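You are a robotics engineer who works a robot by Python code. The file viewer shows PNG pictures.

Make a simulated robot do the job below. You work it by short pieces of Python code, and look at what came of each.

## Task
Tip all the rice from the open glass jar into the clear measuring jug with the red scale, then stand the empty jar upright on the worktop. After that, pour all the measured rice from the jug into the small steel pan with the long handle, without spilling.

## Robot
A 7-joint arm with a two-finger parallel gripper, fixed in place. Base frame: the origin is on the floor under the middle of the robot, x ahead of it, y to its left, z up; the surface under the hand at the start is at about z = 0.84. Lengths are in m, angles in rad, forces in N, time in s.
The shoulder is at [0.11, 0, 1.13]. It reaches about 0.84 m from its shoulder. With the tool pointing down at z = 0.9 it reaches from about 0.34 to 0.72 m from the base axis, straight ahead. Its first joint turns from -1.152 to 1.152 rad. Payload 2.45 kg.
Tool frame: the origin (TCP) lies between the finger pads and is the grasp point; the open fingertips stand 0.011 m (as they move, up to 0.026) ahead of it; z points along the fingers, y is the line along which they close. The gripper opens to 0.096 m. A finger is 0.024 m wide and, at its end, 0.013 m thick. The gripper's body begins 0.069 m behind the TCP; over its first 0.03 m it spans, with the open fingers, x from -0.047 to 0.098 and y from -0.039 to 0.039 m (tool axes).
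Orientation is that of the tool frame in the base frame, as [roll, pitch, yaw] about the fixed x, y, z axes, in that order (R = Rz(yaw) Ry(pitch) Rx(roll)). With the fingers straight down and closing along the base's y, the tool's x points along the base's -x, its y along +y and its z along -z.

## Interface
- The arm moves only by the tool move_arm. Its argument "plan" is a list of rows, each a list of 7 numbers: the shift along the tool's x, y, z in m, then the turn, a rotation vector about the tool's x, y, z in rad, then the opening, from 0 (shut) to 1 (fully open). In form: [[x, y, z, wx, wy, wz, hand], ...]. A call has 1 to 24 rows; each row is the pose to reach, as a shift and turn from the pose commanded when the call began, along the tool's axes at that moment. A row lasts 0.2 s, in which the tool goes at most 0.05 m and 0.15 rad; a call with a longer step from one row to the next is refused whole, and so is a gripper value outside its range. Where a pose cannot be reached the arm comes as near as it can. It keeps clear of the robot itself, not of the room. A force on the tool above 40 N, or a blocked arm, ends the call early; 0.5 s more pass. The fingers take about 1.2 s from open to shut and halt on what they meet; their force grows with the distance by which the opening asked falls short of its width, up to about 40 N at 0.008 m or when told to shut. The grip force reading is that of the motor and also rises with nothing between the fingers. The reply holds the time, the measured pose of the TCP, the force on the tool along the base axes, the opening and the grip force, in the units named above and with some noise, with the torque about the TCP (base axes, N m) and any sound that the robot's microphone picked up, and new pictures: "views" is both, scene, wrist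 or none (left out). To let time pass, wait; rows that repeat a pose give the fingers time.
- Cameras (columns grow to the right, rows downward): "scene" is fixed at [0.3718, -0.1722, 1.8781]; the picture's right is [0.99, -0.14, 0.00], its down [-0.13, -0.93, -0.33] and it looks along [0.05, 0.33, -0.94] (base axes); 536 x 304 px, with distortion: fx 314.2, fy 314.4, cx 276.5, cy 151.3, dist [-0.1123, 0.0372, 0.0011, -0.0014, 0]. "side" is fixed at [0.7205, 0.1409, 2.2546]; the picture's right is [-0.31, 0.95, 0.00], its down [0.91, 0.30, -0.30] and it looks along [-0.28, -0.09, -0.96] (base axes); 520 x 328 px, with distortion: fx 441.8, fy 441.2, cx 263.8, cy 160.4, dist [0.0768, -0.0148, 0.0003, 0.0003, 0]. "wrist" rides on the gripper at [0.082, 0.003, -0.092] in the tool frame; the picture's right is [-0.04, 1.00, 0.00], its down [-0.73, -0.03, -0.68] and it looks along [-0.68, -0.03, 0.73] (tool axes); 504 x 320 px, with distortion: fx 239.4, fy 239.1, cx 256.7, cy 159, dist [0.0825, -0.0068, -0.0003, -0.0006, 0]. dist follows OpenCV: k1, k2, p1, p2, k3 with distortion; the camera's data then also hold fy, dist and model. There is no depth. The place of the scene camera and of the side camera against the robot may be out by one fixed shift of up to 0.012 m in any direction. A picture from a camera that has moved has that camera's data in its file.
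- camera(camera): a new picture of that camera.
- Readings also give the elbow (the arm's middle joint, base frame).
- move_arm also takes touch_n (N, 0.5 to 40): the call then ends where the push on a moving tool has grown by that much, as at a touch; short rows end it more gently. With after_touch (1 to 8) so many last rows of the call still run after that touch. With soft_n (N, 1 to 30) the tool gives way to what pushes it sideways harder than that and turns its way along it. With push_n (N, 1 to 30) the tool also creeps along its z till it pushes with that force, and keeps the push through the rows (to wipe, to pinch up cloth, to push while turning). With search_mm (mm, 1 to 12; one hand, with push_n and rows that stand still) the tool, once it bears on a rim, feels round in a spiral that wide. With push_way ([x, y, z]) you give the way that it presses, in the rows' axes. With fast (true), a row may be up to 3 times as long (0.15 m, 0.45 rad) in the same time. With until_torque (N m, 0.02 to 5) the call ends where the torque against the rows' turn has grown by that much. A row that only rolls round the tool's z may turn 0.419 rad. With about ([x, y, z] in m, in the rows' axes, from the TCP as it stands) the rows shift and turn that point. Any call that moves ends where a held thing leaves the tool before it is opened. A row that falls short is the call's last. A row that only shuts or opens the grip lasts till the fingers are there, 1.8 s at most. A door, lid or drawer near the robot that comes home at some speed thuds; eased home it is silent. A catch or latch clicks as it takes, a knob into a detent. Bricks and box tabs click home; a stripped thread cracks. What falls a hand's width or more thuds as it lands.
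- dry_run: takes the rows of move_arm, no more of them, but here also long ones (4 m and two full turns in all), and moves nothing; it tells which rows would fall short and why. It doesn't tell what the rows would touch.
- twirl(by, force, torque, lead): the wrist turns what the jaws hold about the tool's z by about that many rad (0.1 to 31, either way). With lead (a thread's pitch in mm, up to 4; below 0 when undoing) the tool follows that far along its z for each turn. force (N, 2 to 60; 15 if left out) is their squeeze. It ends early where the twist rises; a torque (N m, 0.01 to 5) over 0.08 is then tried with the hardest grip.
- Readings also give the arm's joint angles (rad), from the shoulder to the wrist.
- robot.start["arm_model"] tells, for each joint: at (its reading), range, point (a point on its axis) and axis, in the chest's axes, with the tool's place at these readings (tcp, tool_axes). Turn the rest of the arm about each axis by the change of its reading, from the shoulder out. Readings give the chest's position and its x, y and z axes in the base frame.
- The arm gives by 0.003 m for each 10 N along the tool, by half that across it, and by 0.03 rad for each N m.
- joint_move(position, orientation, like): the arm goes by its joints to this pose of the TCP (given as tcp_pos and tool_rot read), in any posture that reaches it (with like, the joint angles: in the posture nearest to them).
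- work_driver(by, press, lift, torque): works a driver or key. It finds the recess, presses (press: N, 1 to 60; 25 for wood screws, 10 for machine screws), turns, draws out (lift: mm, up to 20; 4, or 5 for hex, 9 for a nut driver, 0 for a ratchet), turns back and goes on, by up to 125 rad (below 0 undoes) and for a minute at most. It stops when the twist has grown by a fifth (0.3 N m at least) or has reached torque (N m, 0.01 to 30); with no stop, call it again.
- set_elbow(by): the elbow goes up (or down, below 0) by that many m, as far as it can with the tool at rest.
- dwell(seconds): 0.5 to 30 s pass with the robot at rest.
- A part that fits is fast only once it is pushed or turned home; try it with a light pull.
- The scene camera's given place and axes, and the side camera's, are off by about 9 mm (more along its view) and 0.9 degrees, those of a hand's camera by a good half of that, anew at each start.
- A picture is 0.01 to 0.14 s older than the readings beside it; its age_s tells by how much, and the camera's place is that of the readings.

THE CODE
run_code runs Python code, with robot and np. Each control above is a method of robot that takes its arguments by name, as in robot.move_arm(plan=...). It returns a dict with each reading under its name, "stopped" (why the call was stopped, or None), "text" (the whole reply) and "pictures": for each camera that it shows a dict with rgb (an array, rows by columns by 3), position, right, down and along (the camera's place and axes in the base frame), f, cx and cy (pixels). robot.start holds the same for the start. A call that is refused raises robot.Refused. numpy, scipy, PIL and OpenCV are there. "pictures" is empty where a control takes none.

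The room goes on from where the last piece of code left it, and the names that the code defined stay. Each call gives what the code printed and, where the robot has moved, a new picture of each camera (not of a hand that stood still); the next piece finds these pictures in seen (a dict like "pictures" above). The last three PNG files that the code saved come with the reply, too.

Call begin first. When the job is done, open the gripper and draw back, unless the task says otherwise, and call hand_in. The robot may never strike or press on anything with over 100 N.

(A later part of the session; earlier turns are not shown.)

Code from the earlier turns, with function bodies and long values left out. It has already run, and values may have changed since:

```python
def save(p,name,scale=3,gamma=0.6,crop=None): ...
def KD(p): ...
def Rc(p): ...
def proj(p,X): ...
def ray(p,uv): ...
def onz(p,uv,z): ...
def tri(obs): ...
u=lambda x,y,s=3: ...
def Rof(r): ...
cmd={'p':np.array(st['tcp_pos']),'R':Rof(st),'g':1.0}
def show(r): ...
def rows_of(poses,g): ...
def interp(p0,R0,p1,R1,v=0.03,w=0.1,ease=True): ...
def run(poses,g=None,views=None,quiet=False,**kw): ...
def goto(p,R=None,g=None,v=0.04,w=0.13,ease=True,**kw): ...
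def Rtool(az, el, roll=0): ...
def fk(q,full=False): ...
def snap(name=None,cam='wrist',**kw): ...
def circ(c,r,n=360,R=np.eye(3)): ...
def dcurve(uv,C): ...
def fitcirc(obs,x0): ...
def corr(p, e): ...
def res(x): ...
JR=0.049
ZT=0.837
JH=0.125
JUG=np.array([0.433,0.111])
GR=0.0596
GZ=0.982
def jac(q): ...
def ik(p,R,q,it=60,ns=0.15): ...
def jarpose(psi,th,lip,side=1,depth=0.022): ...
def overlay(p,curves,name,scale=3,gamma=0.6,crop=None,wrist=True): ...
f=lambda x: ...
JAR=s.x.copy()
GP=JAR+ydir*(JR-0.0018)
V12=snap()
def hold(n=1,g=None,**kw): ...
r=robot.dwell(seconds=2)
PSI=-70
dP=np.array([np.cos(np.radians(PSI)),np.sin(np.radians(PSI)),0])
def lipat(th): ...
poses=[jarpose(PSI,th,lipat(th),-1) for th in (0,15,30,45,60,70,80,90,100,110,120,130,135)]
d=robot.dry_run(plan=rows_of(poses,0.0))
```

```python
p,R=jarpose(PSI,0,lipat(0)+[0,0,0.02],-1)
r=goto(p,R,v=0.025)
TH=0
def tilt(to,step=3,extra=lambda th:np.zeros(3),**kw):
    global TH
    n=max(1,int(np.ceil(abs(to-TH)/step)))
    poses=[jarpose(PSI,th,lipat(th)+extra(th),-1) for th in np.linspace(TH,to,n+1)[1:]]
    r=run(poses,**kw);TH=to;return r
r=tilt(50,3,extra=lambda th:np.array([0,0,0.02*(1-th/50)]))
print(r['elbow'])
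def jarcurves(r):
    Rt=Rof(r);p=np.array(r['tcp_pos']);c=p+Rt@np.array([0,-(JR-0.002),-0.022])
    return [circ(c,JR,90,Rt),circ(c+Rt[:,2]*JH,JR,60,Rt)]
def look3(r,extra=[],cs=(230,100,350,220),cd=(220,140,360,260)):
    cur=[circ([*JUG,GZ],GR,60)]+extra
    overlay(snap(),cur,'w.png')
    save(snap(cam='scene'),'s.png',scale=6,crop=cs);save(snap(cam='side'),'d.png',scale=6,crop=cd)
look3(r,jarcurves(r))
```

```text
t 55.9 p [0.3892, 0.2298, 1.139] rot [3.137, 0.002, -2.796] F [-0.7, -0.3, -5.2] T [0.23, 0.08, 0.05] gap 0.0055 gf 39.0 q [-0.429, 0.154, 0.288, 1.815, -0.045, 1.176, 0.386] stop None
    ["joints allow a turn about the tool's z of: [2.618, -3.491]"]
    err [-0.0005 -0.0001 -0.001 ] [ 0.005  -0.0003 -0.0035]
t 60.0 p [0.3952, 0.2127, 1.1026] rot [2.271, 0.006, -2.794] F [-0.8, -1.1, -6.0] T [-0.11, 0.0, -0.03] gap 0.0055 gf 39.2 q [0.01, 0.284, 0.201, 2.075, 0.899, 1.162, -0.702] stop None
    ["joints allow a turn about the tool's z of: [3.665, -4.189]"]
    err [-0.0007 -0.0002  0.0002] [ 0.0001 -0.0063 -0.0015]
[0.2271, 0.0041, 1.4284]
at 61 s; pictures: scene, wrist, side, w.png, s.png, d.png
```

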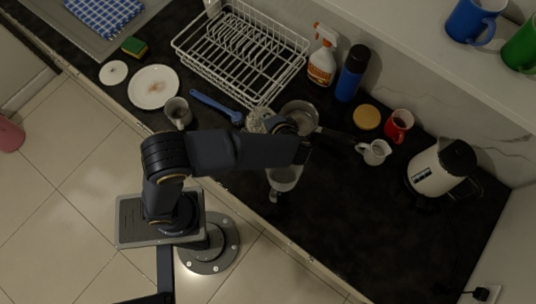

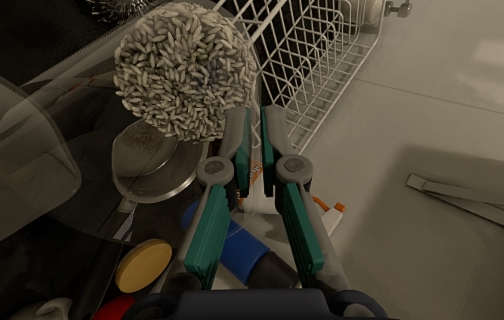

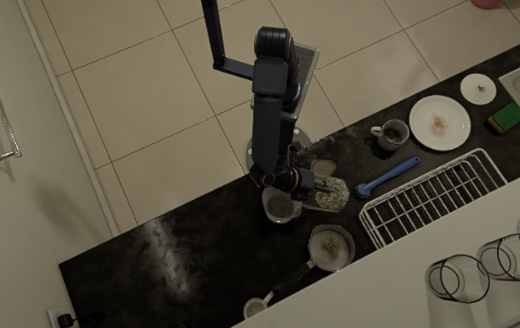

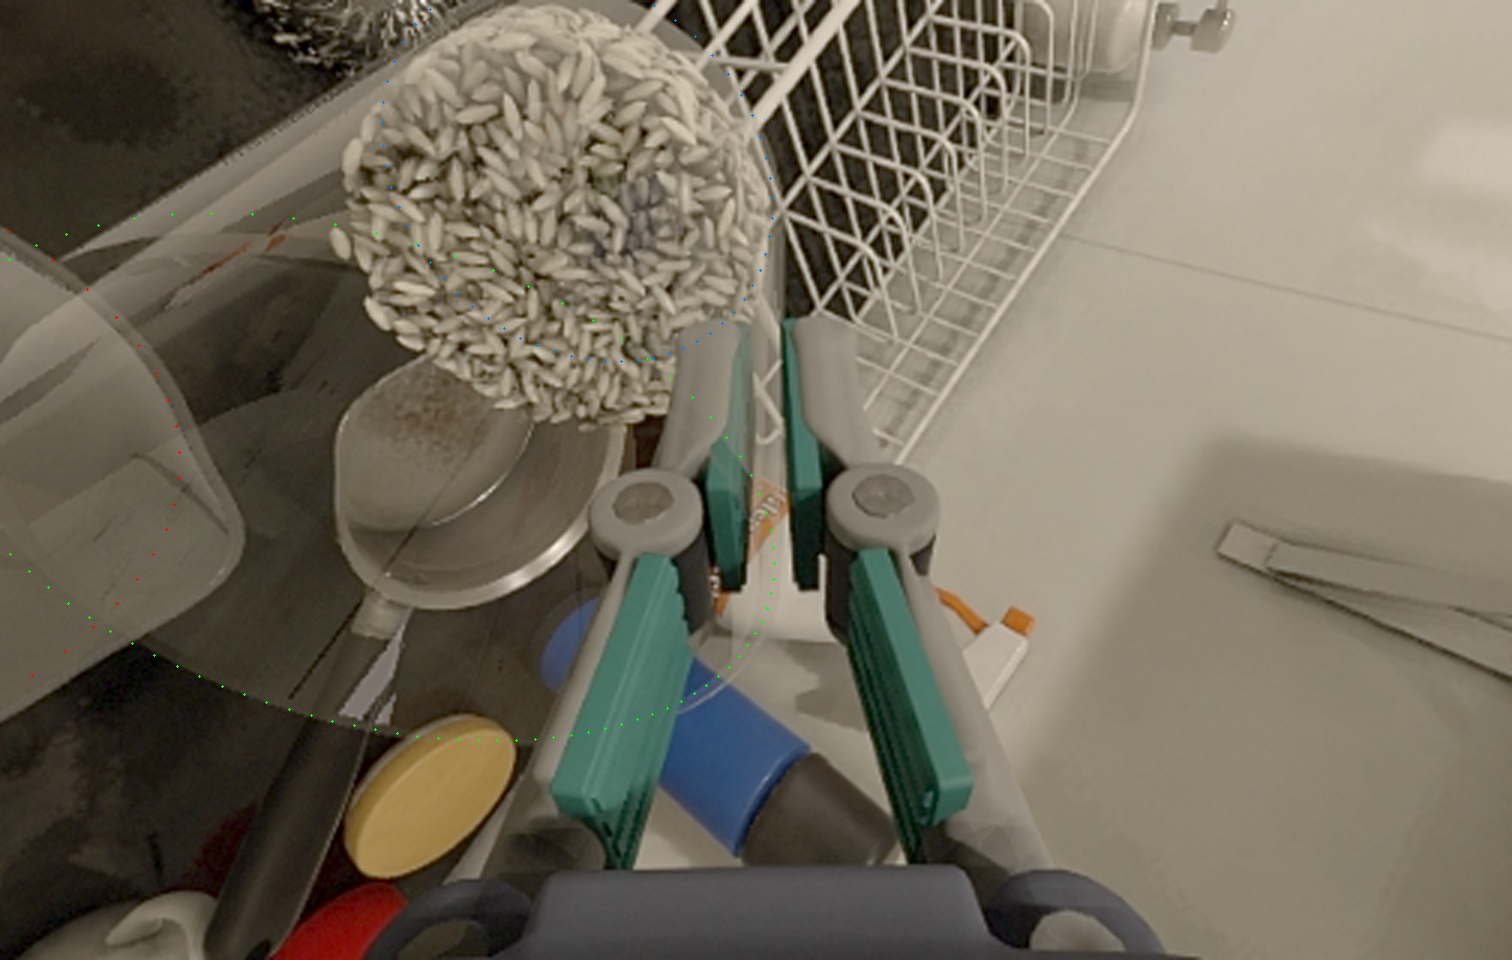

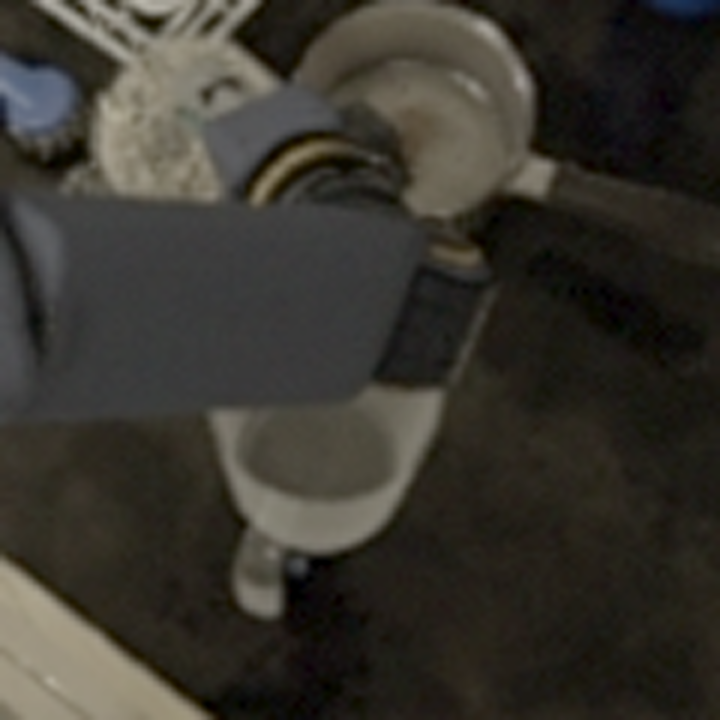

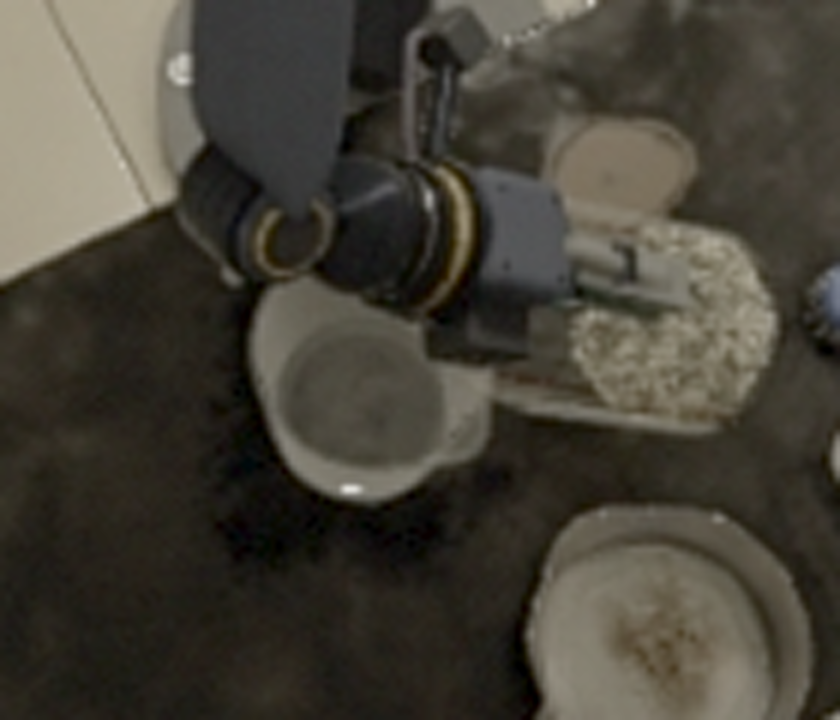

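```python
r=tilt(72,2);print(r['elbow'])
look3(r,jarcurves(r))
```

```text
t 63.2 p [0.4062, 0.1843, 1.0954] rot [1.883, 0.002, -2.798] F [-0.9, -0.9, -5.4] T [-0.25, -0.1, 0.01] gap 0.0055 gf 39.2 q [0.195, 0.517, 0.202, 2.061, 1.045, 1.421, -0.998] stop None
    ["joints allow a turn about the tool's z of: [4.014, -2.094]"]
    err [ 0.     -0.0004 -0.0008] [ 0.0025 -0.0012 -0.0055]
[0.2907, -0.0326, 1.3966]
at 64 s; pictures: scene, wrist, side, w.png, s.png, d.png
```

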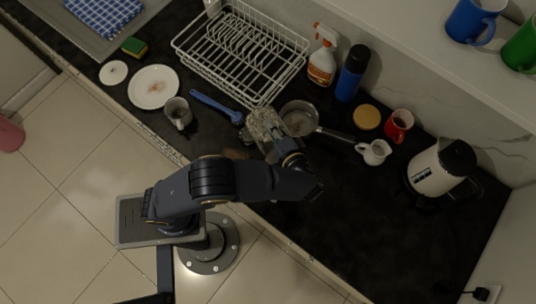

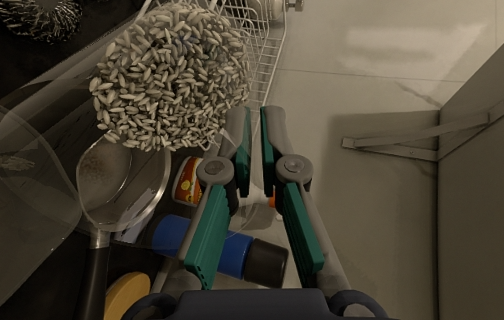

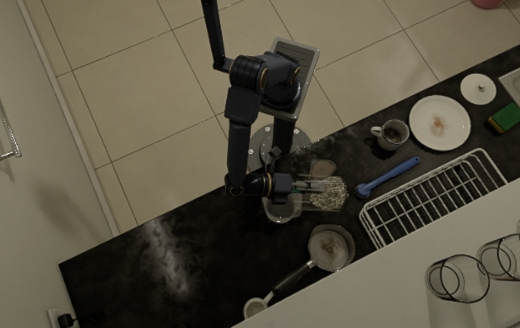

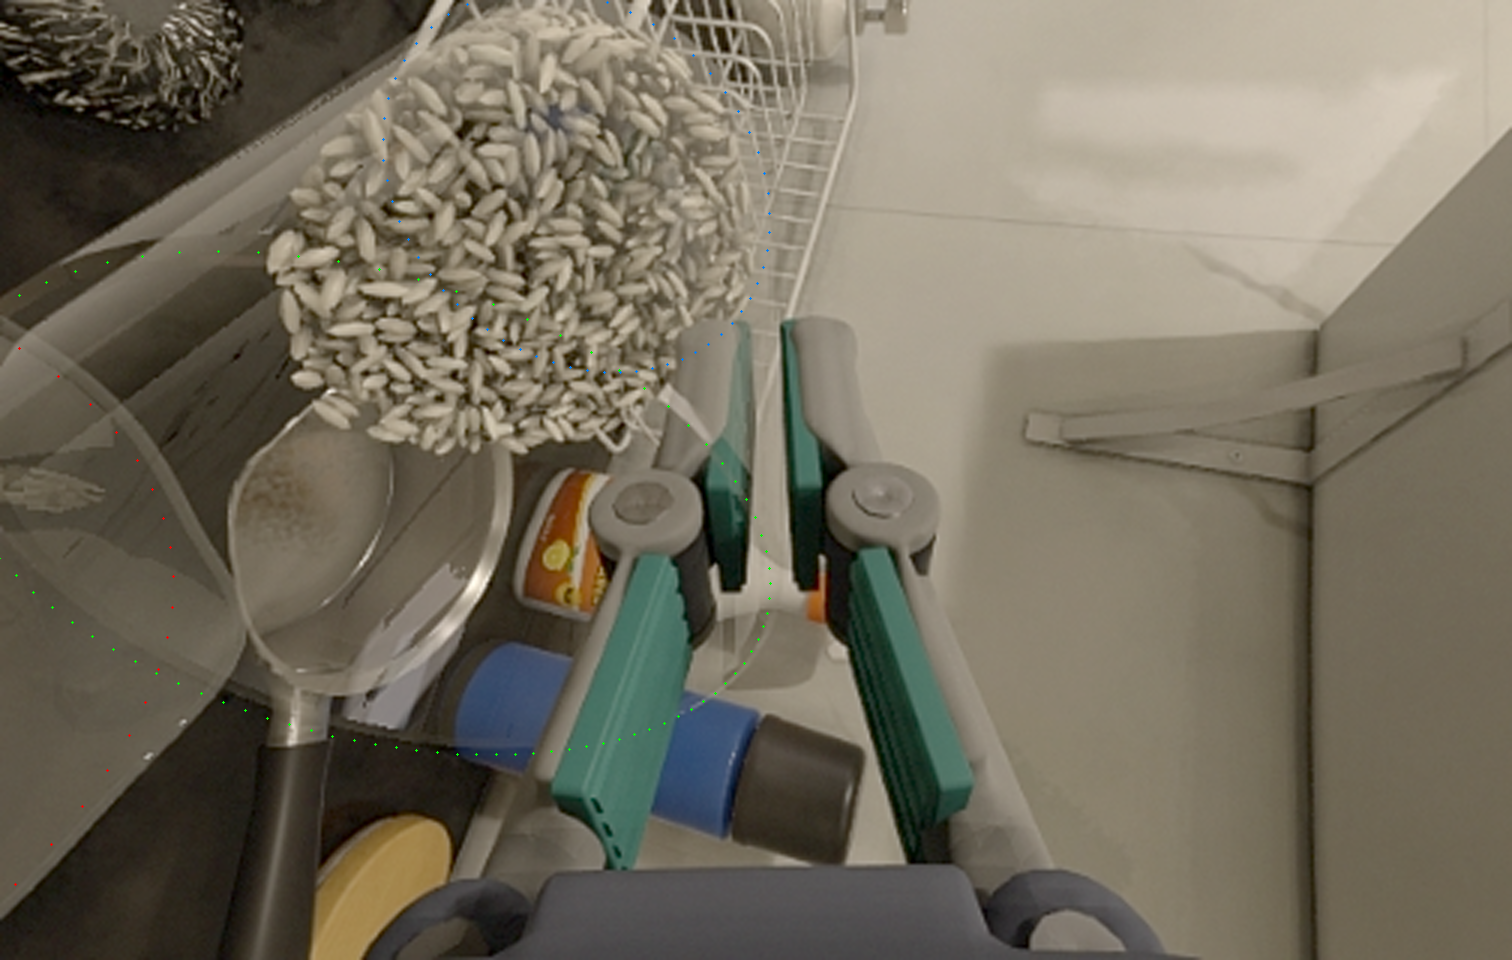

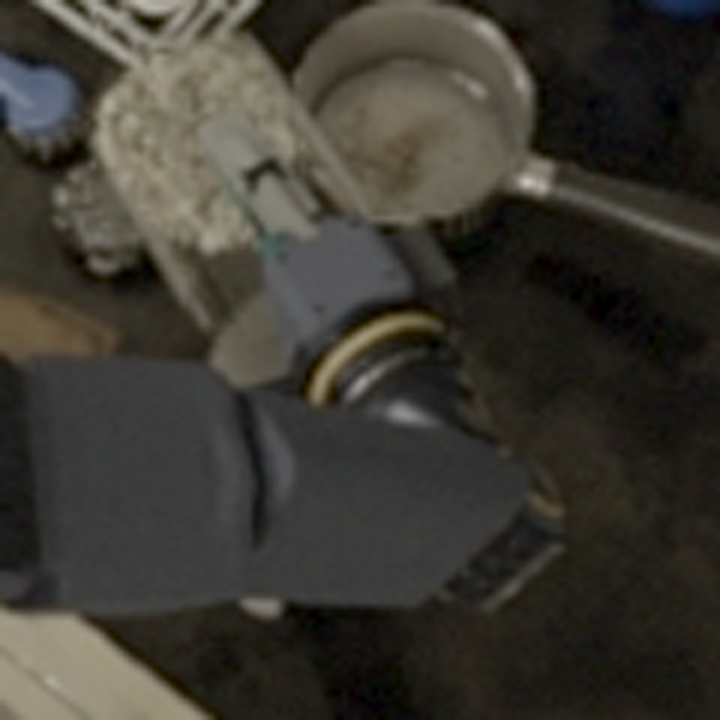

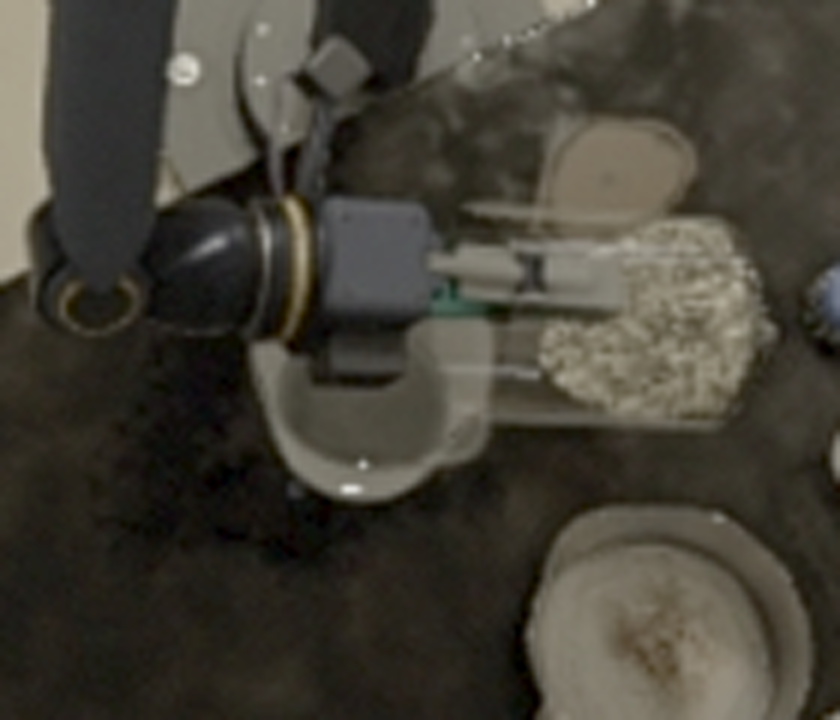

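```python
r=robot.set_elbow(by=-0.10);show(r);print(r['elbow'],np.array(r['tcp_pos'])-cmd['p'])
poses=[jarpose(PSI,th,lipat(th),-1) for th in (80,90,100,110,120,130,135)]
print(robot.dry_run(plan=rows_of(poses,0.0))['text'])
```

```text
t 66.0 p [0.4058, 0.1832, 1.0959] rot [1.884, 0.0, -2.798] F [0.1, -0.5, -5.2] T [-0.15, -0.07, 0.0] gap 0.0055 gf 38.9 q [0.937, 1.0, 1.257, 2.065, 0.394, 0.918, -0.405] stop None
[0.297, -0.2091, 1.297] [-0.0004 -0.0015 -0.0003]
every row is in reach
at 66 s; pictures: scene, wrist, side
```

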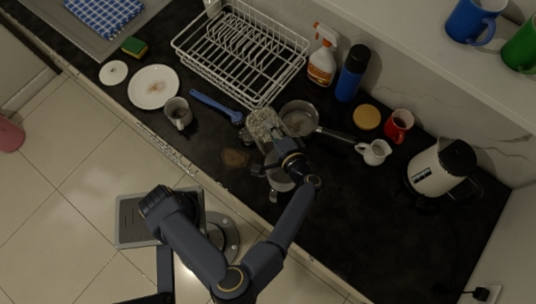

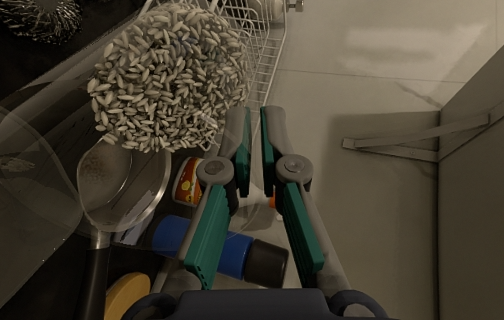

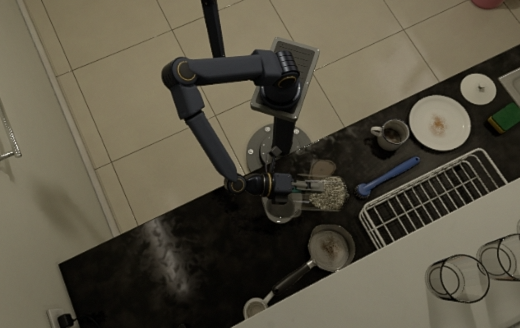

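```python
r=tilt(92,1);print(r['elbow'])
look3(r,jarcurves(r))
```

```text
t 70.5 p [0.4168, 0.1491, 1.097] rot [1.536, -0.001, -2.795] F [0.6, 0.0, -5.3] T [-0.26, -0.08, 0.0] gap 0.0055 gf 39.4 q [0.997, 1.278, 1.206, 1.979, 0.431, 1.1, -0.52] stop None
    ["joints allow a turn about the tool's z of: [4.189, -3.316]"]
    err [-0.0015 -0.0024 -0.0002] [-0.0004  0.0009 -0.0025]
[0.301, -0.248, 1.2125]
at 71 s; pictures: scene, wrist, side, w.png, s.png, d.png
```

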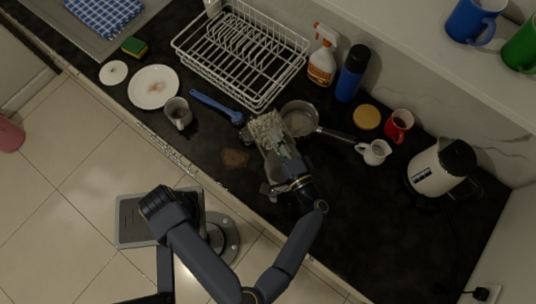

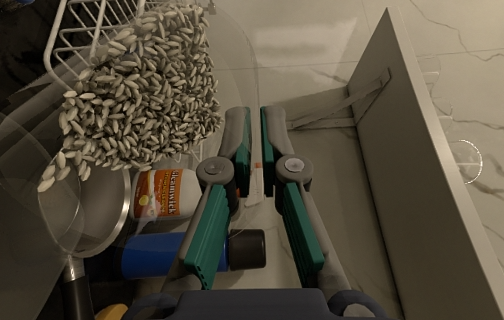

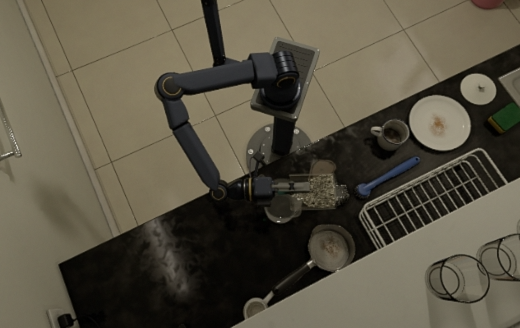

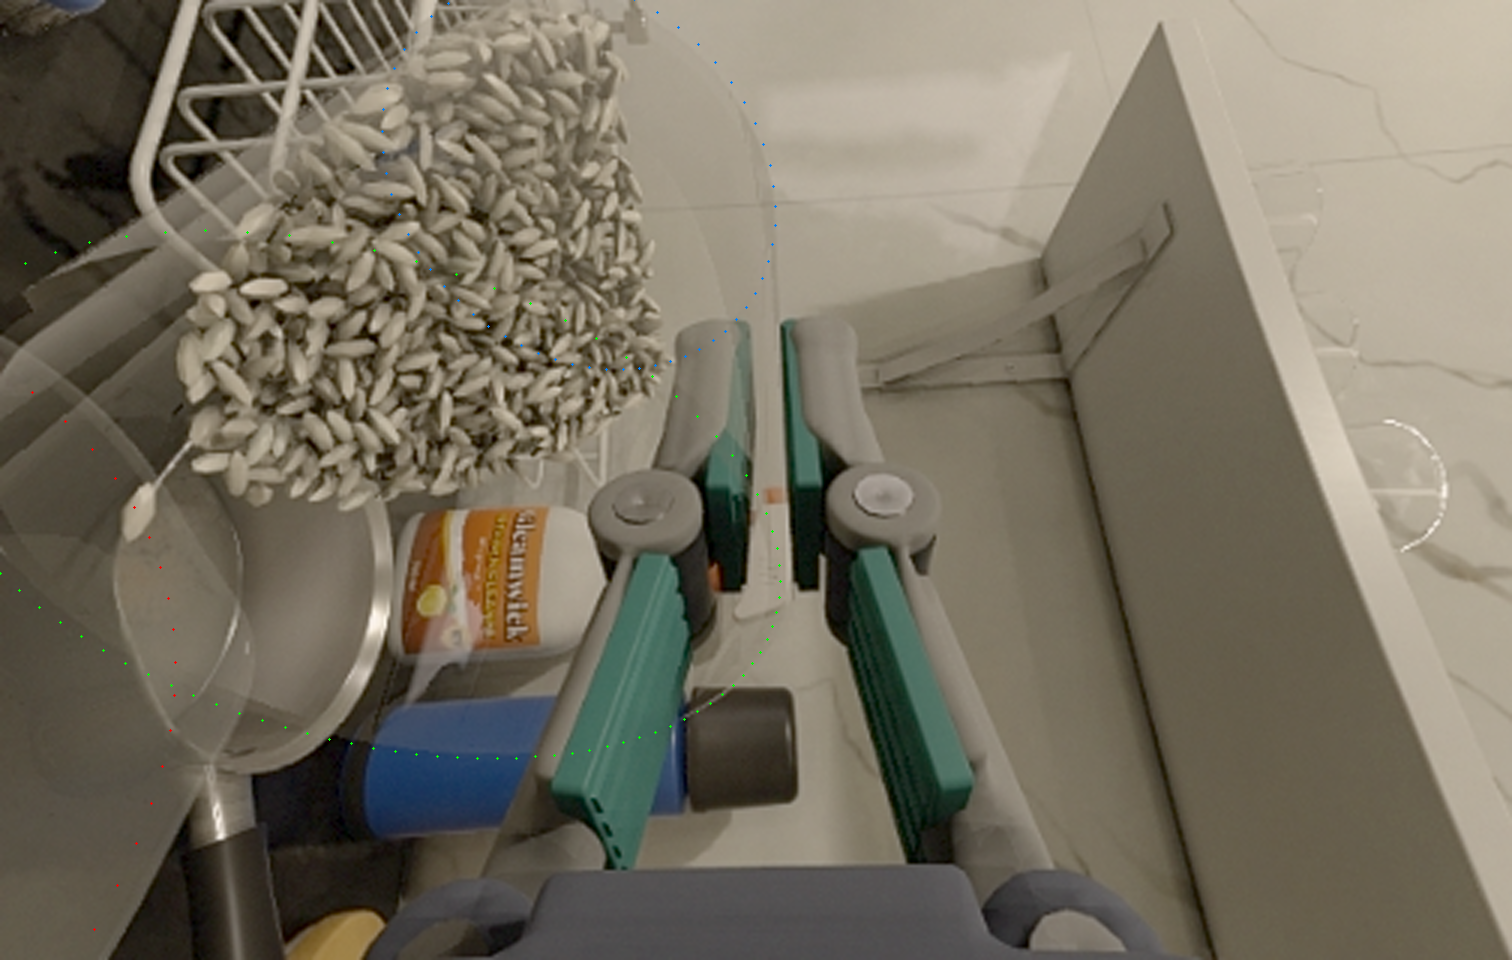

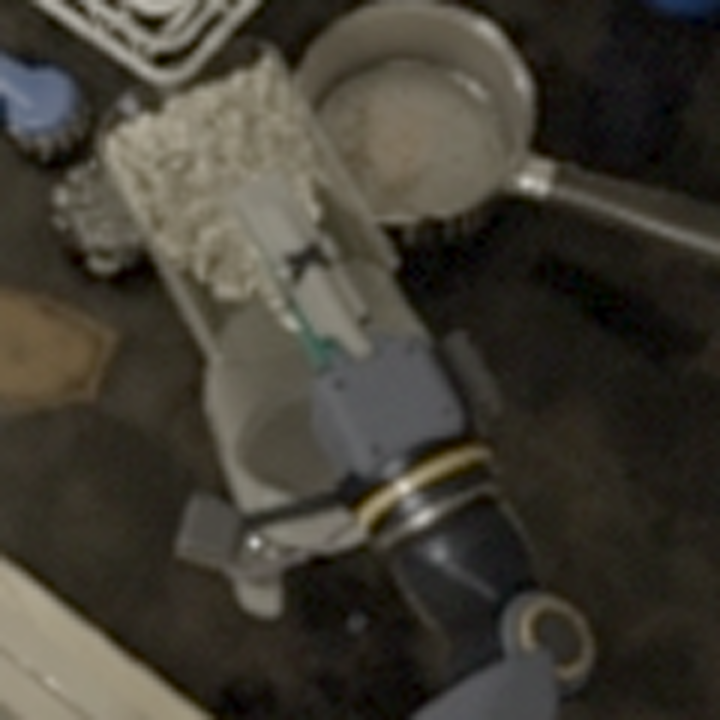

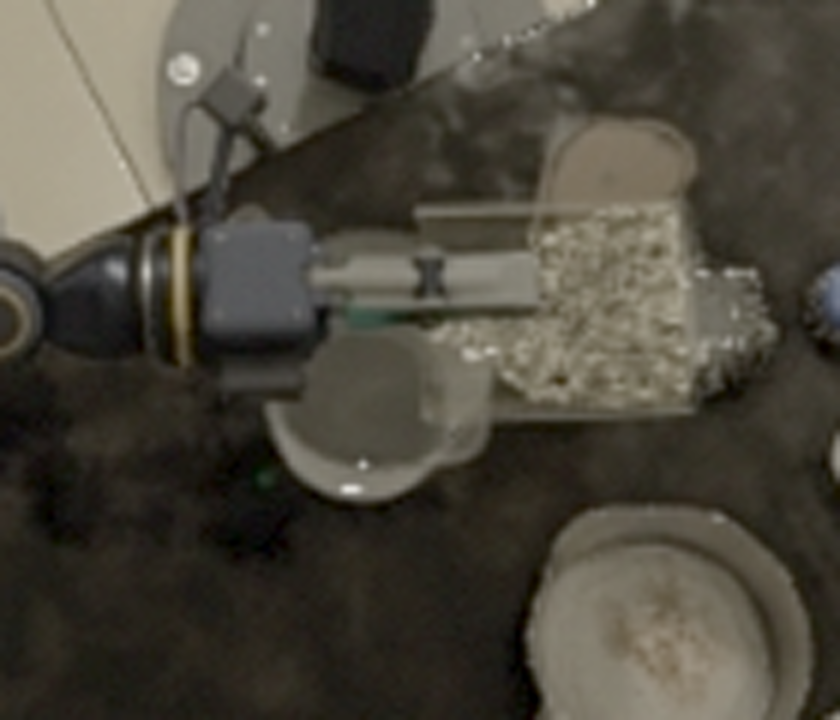

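```python
r=tilt(104,0.5);print(r['elbow'])
r=robot.dwell(seconds=1.5);show(r)
look3(r,jarcurves(r))
```

```text
t 76.5 p [0.4255, 0.1294, 1.0994] rot [1.326, -0.001, -2.795] F [-0.1, 0.3, -5.3] T [-0.35, -0.11, 0.03] gap 0.0055 gf 38.8 q [1.007, 1.401, 1.159, 1.916, 0.494, 1.23, -0.592] stop None
    ["joints allow a turn about the tool's z of: [4.189, -3.142]"]
    err [-0.0008  0.0001  0.0004] [ 0.0001  0.0011 -0.0025]
[0.3004, -0.2581, 1.1725]
t 78.2 p [0.4255, 0.1295, 1.0995] rot [1.327, -0.001, -2.795] F [-0.2, 0.2, -6.0] T [-0.34, -0.13, 0.01] gap 0.0055 gf 39.2 q [1.007, 1.401, 1.159, 1.916, 0.494, 1.23, -0.592] stop None
    ['mean force: [0.11, 0.01, -5.54]']
at 78 s; pictures: scene, wrist, side, w.png, s.png, d.png
```

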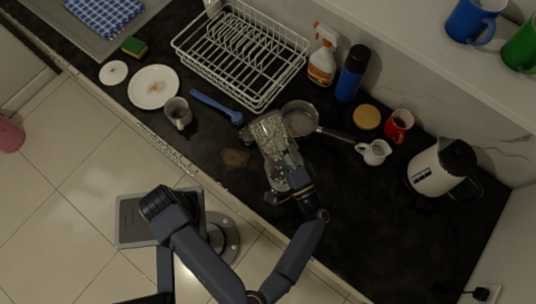

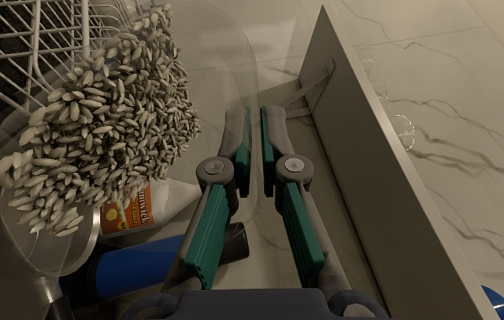

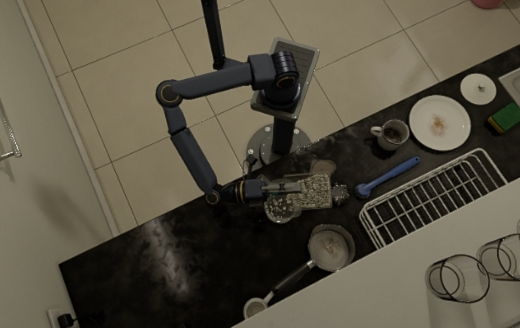

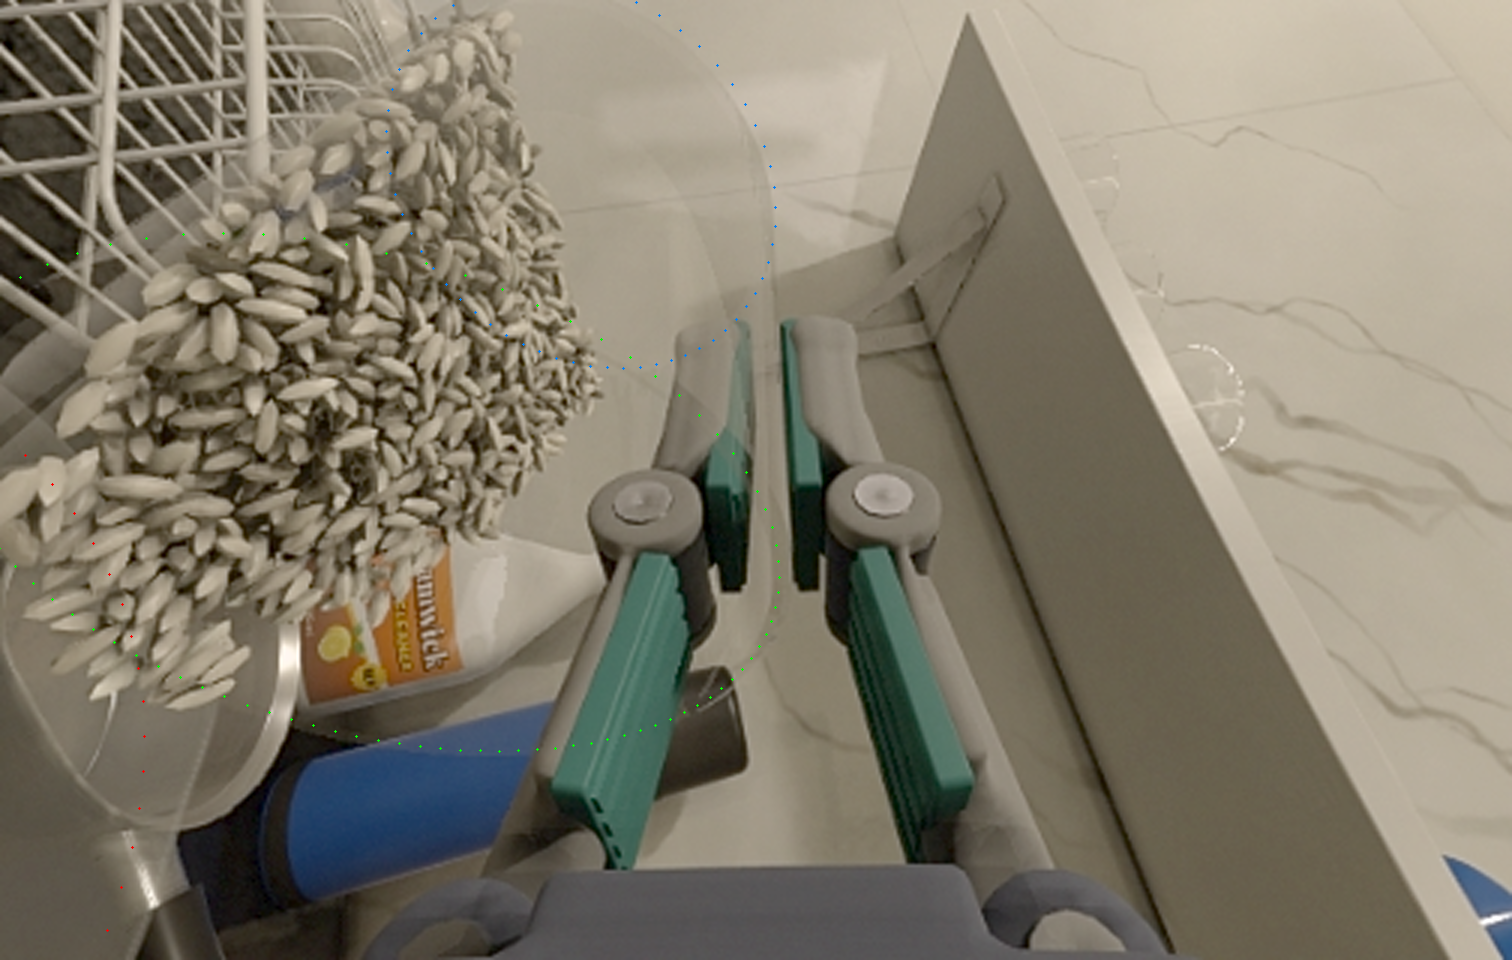

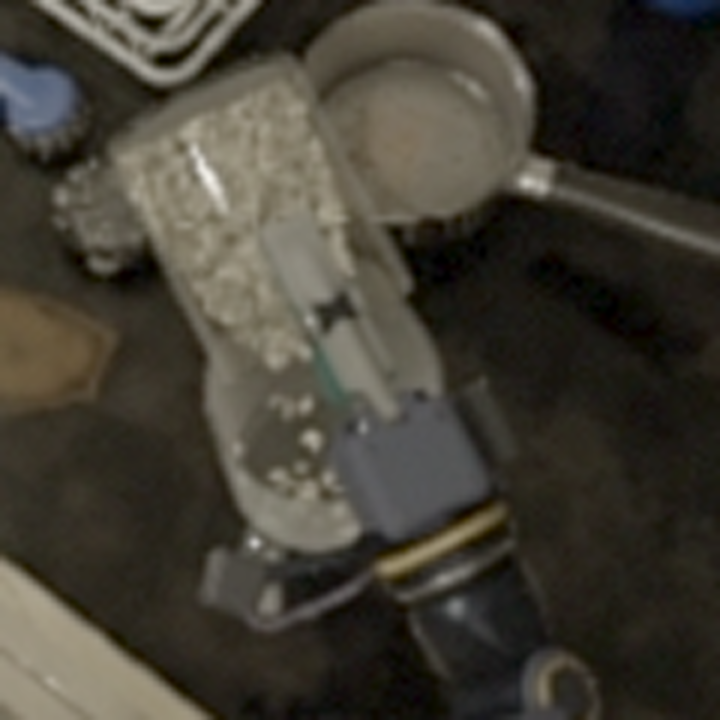

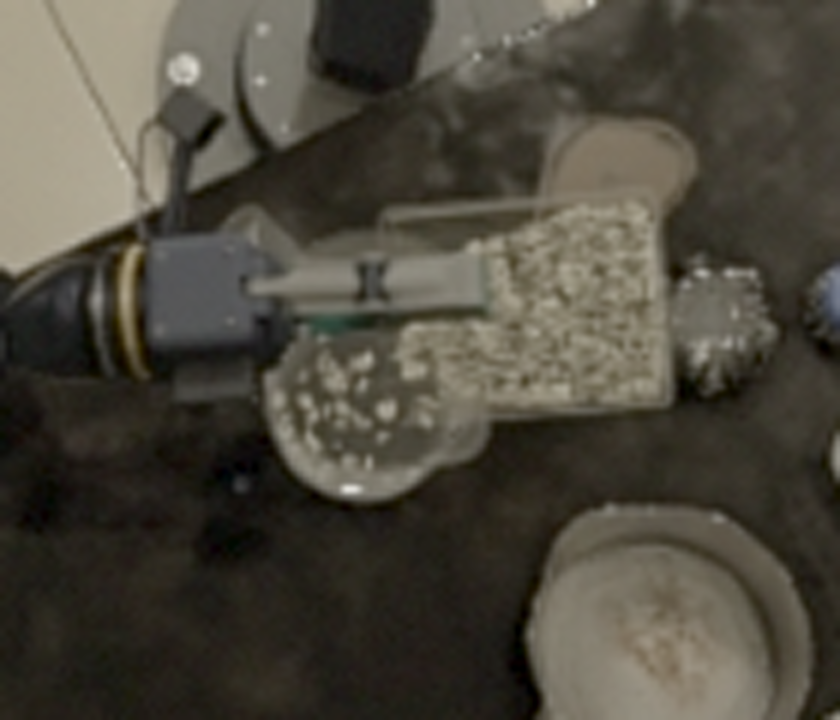

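```python
r=tilt(114,0.42);print(r['elbow'])
r=robot.dwell(seconds=1.5);show(r)
look3(r,jarcurves(r))
```

```text
t 83.2 p [0.4324, 0.1089, 1.0978] rot [1.154, 0.003, -2.8] F [-1.3, -0.4, -5.5] T [-0.31, -0.12, -0.01] gap 0.0055 gf 39.2 q [0.976, 1.431, 1.056, 1.862, 0.614, 1.393, -0.703] stop None
    ["joints allow a turn about the tool's z of: [4.189, -2.618]"]
    err [-0.0009 -0.0014 -0.0005] [-0.0009 -0.0035 -0.0075]
[0.3122, -0.2516, 1.1604]
t 84.8 p [0.4323, 0.1091, 1.0979] rot [1.152, 0.003, -2.8] F [0.3, 0.1, -3.9] T [-0.25, -0.08, 0.03] gap 0.0055 gf 39.4 q [0.976, 1.433, 1.056, 1.864, 0.616, 1.393, -0.703] stop None
    ['mean force: [0.09, 0.12, -4.49]']
at 87 s; pictures: scene, wrist, side, w.png, s.png, d.png
```

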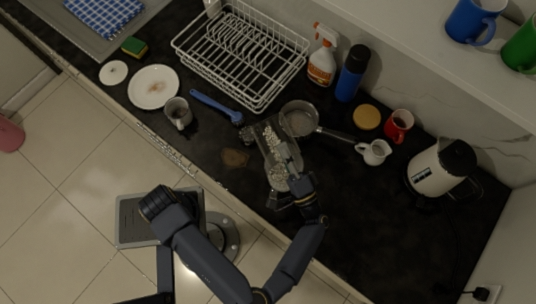

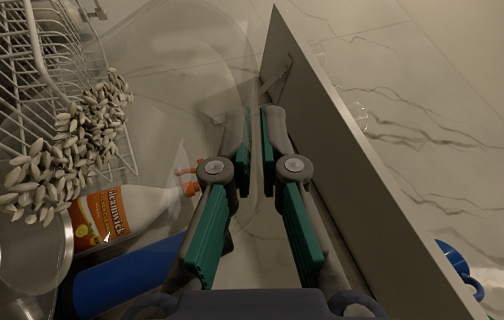

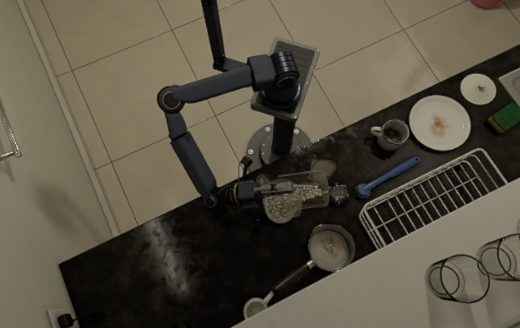

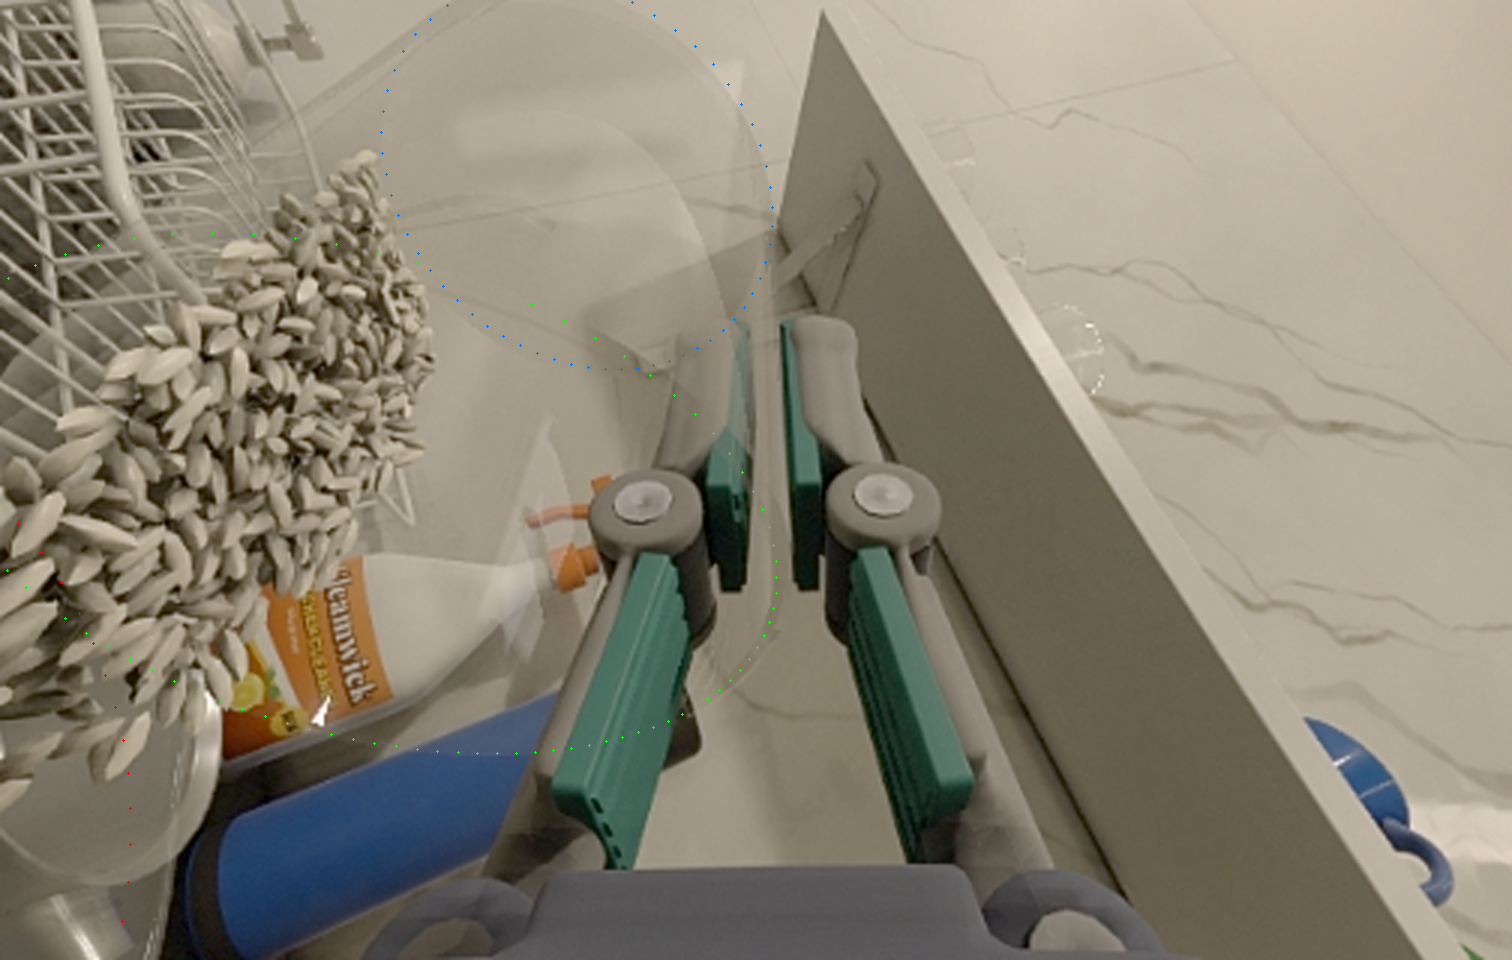

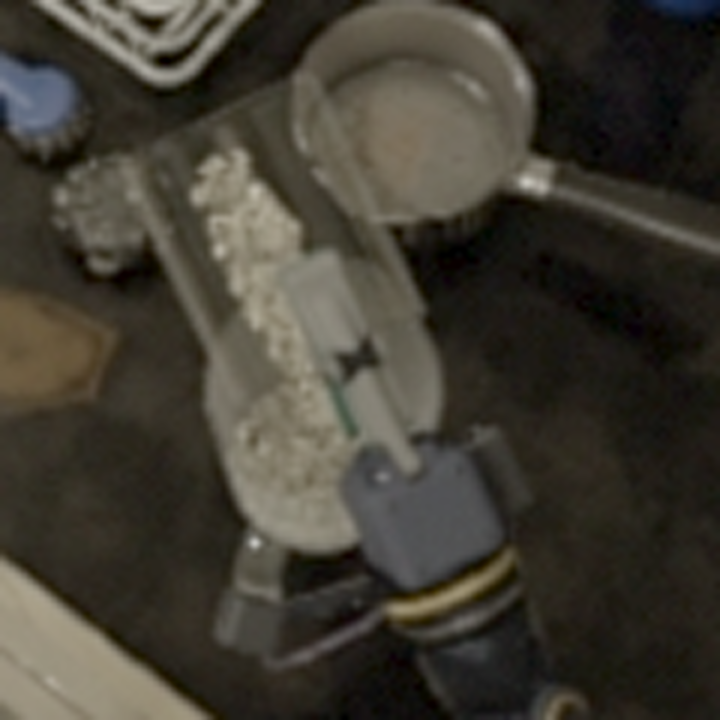

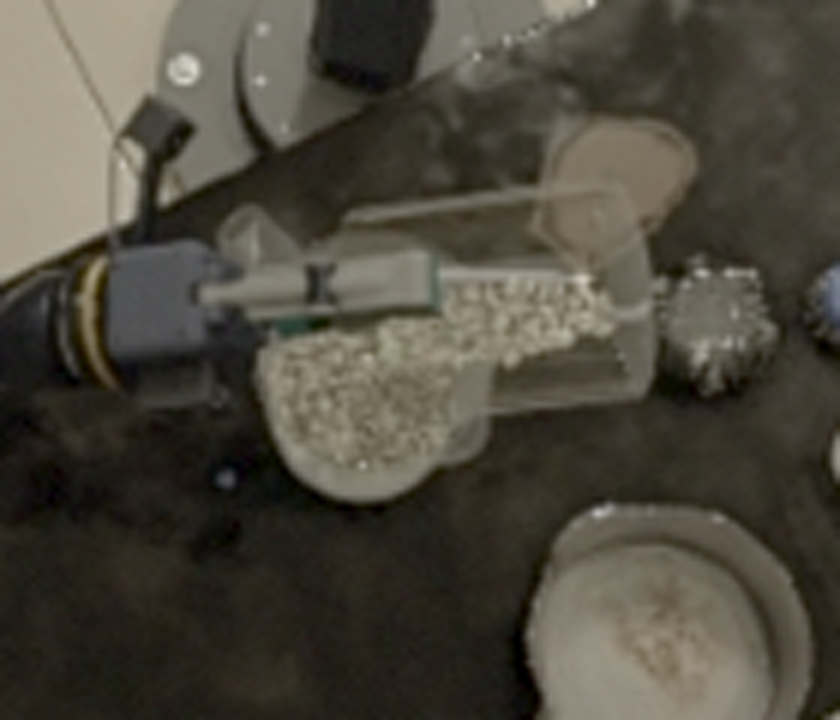

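```python
r=tilt(124,0.5);print(r['elbow'])
r=robot.dwell(seconds=2.5);show(r)
look3(r,jarcurves(r))
```

```text
t 93.9 p [0.4388, 0.091, 1.097] rot [0.975, 0.006, -2.795] F [0.4, -0.1, -3.9] T [-0.23, -0.08, 0.02] gap 0.0055 gf 39.5 q [0.981, 1.545, 1.047, 1.812, 0.649, 1.499, -0.707] stop None
    ["joints allow a turn about the tool's z of: [4.014, -2.618]"]
    err [-0.0015  0.      0.0005] [ 0.0043 -0.0048 -0.0025]
[0.3098, -0.2558, 1.1251]
t 96.4 p [0.4389, 0.0908, 1.097] rot [0.975, 0.006, -2.795] F [1.1, 0.3, -3.3] T [-0.24, -0.11, -0.01] gap 0.0055 gf 38.7 q [0.981, 1.545, 1.047, 1.81, 0.649, 1.499, -0.705] stop None
    ['mean force: [-0.22, -0.04, -3.96]']
at 96 s; pictures: scene, wrist, side, w.png, s.png, d.png
```

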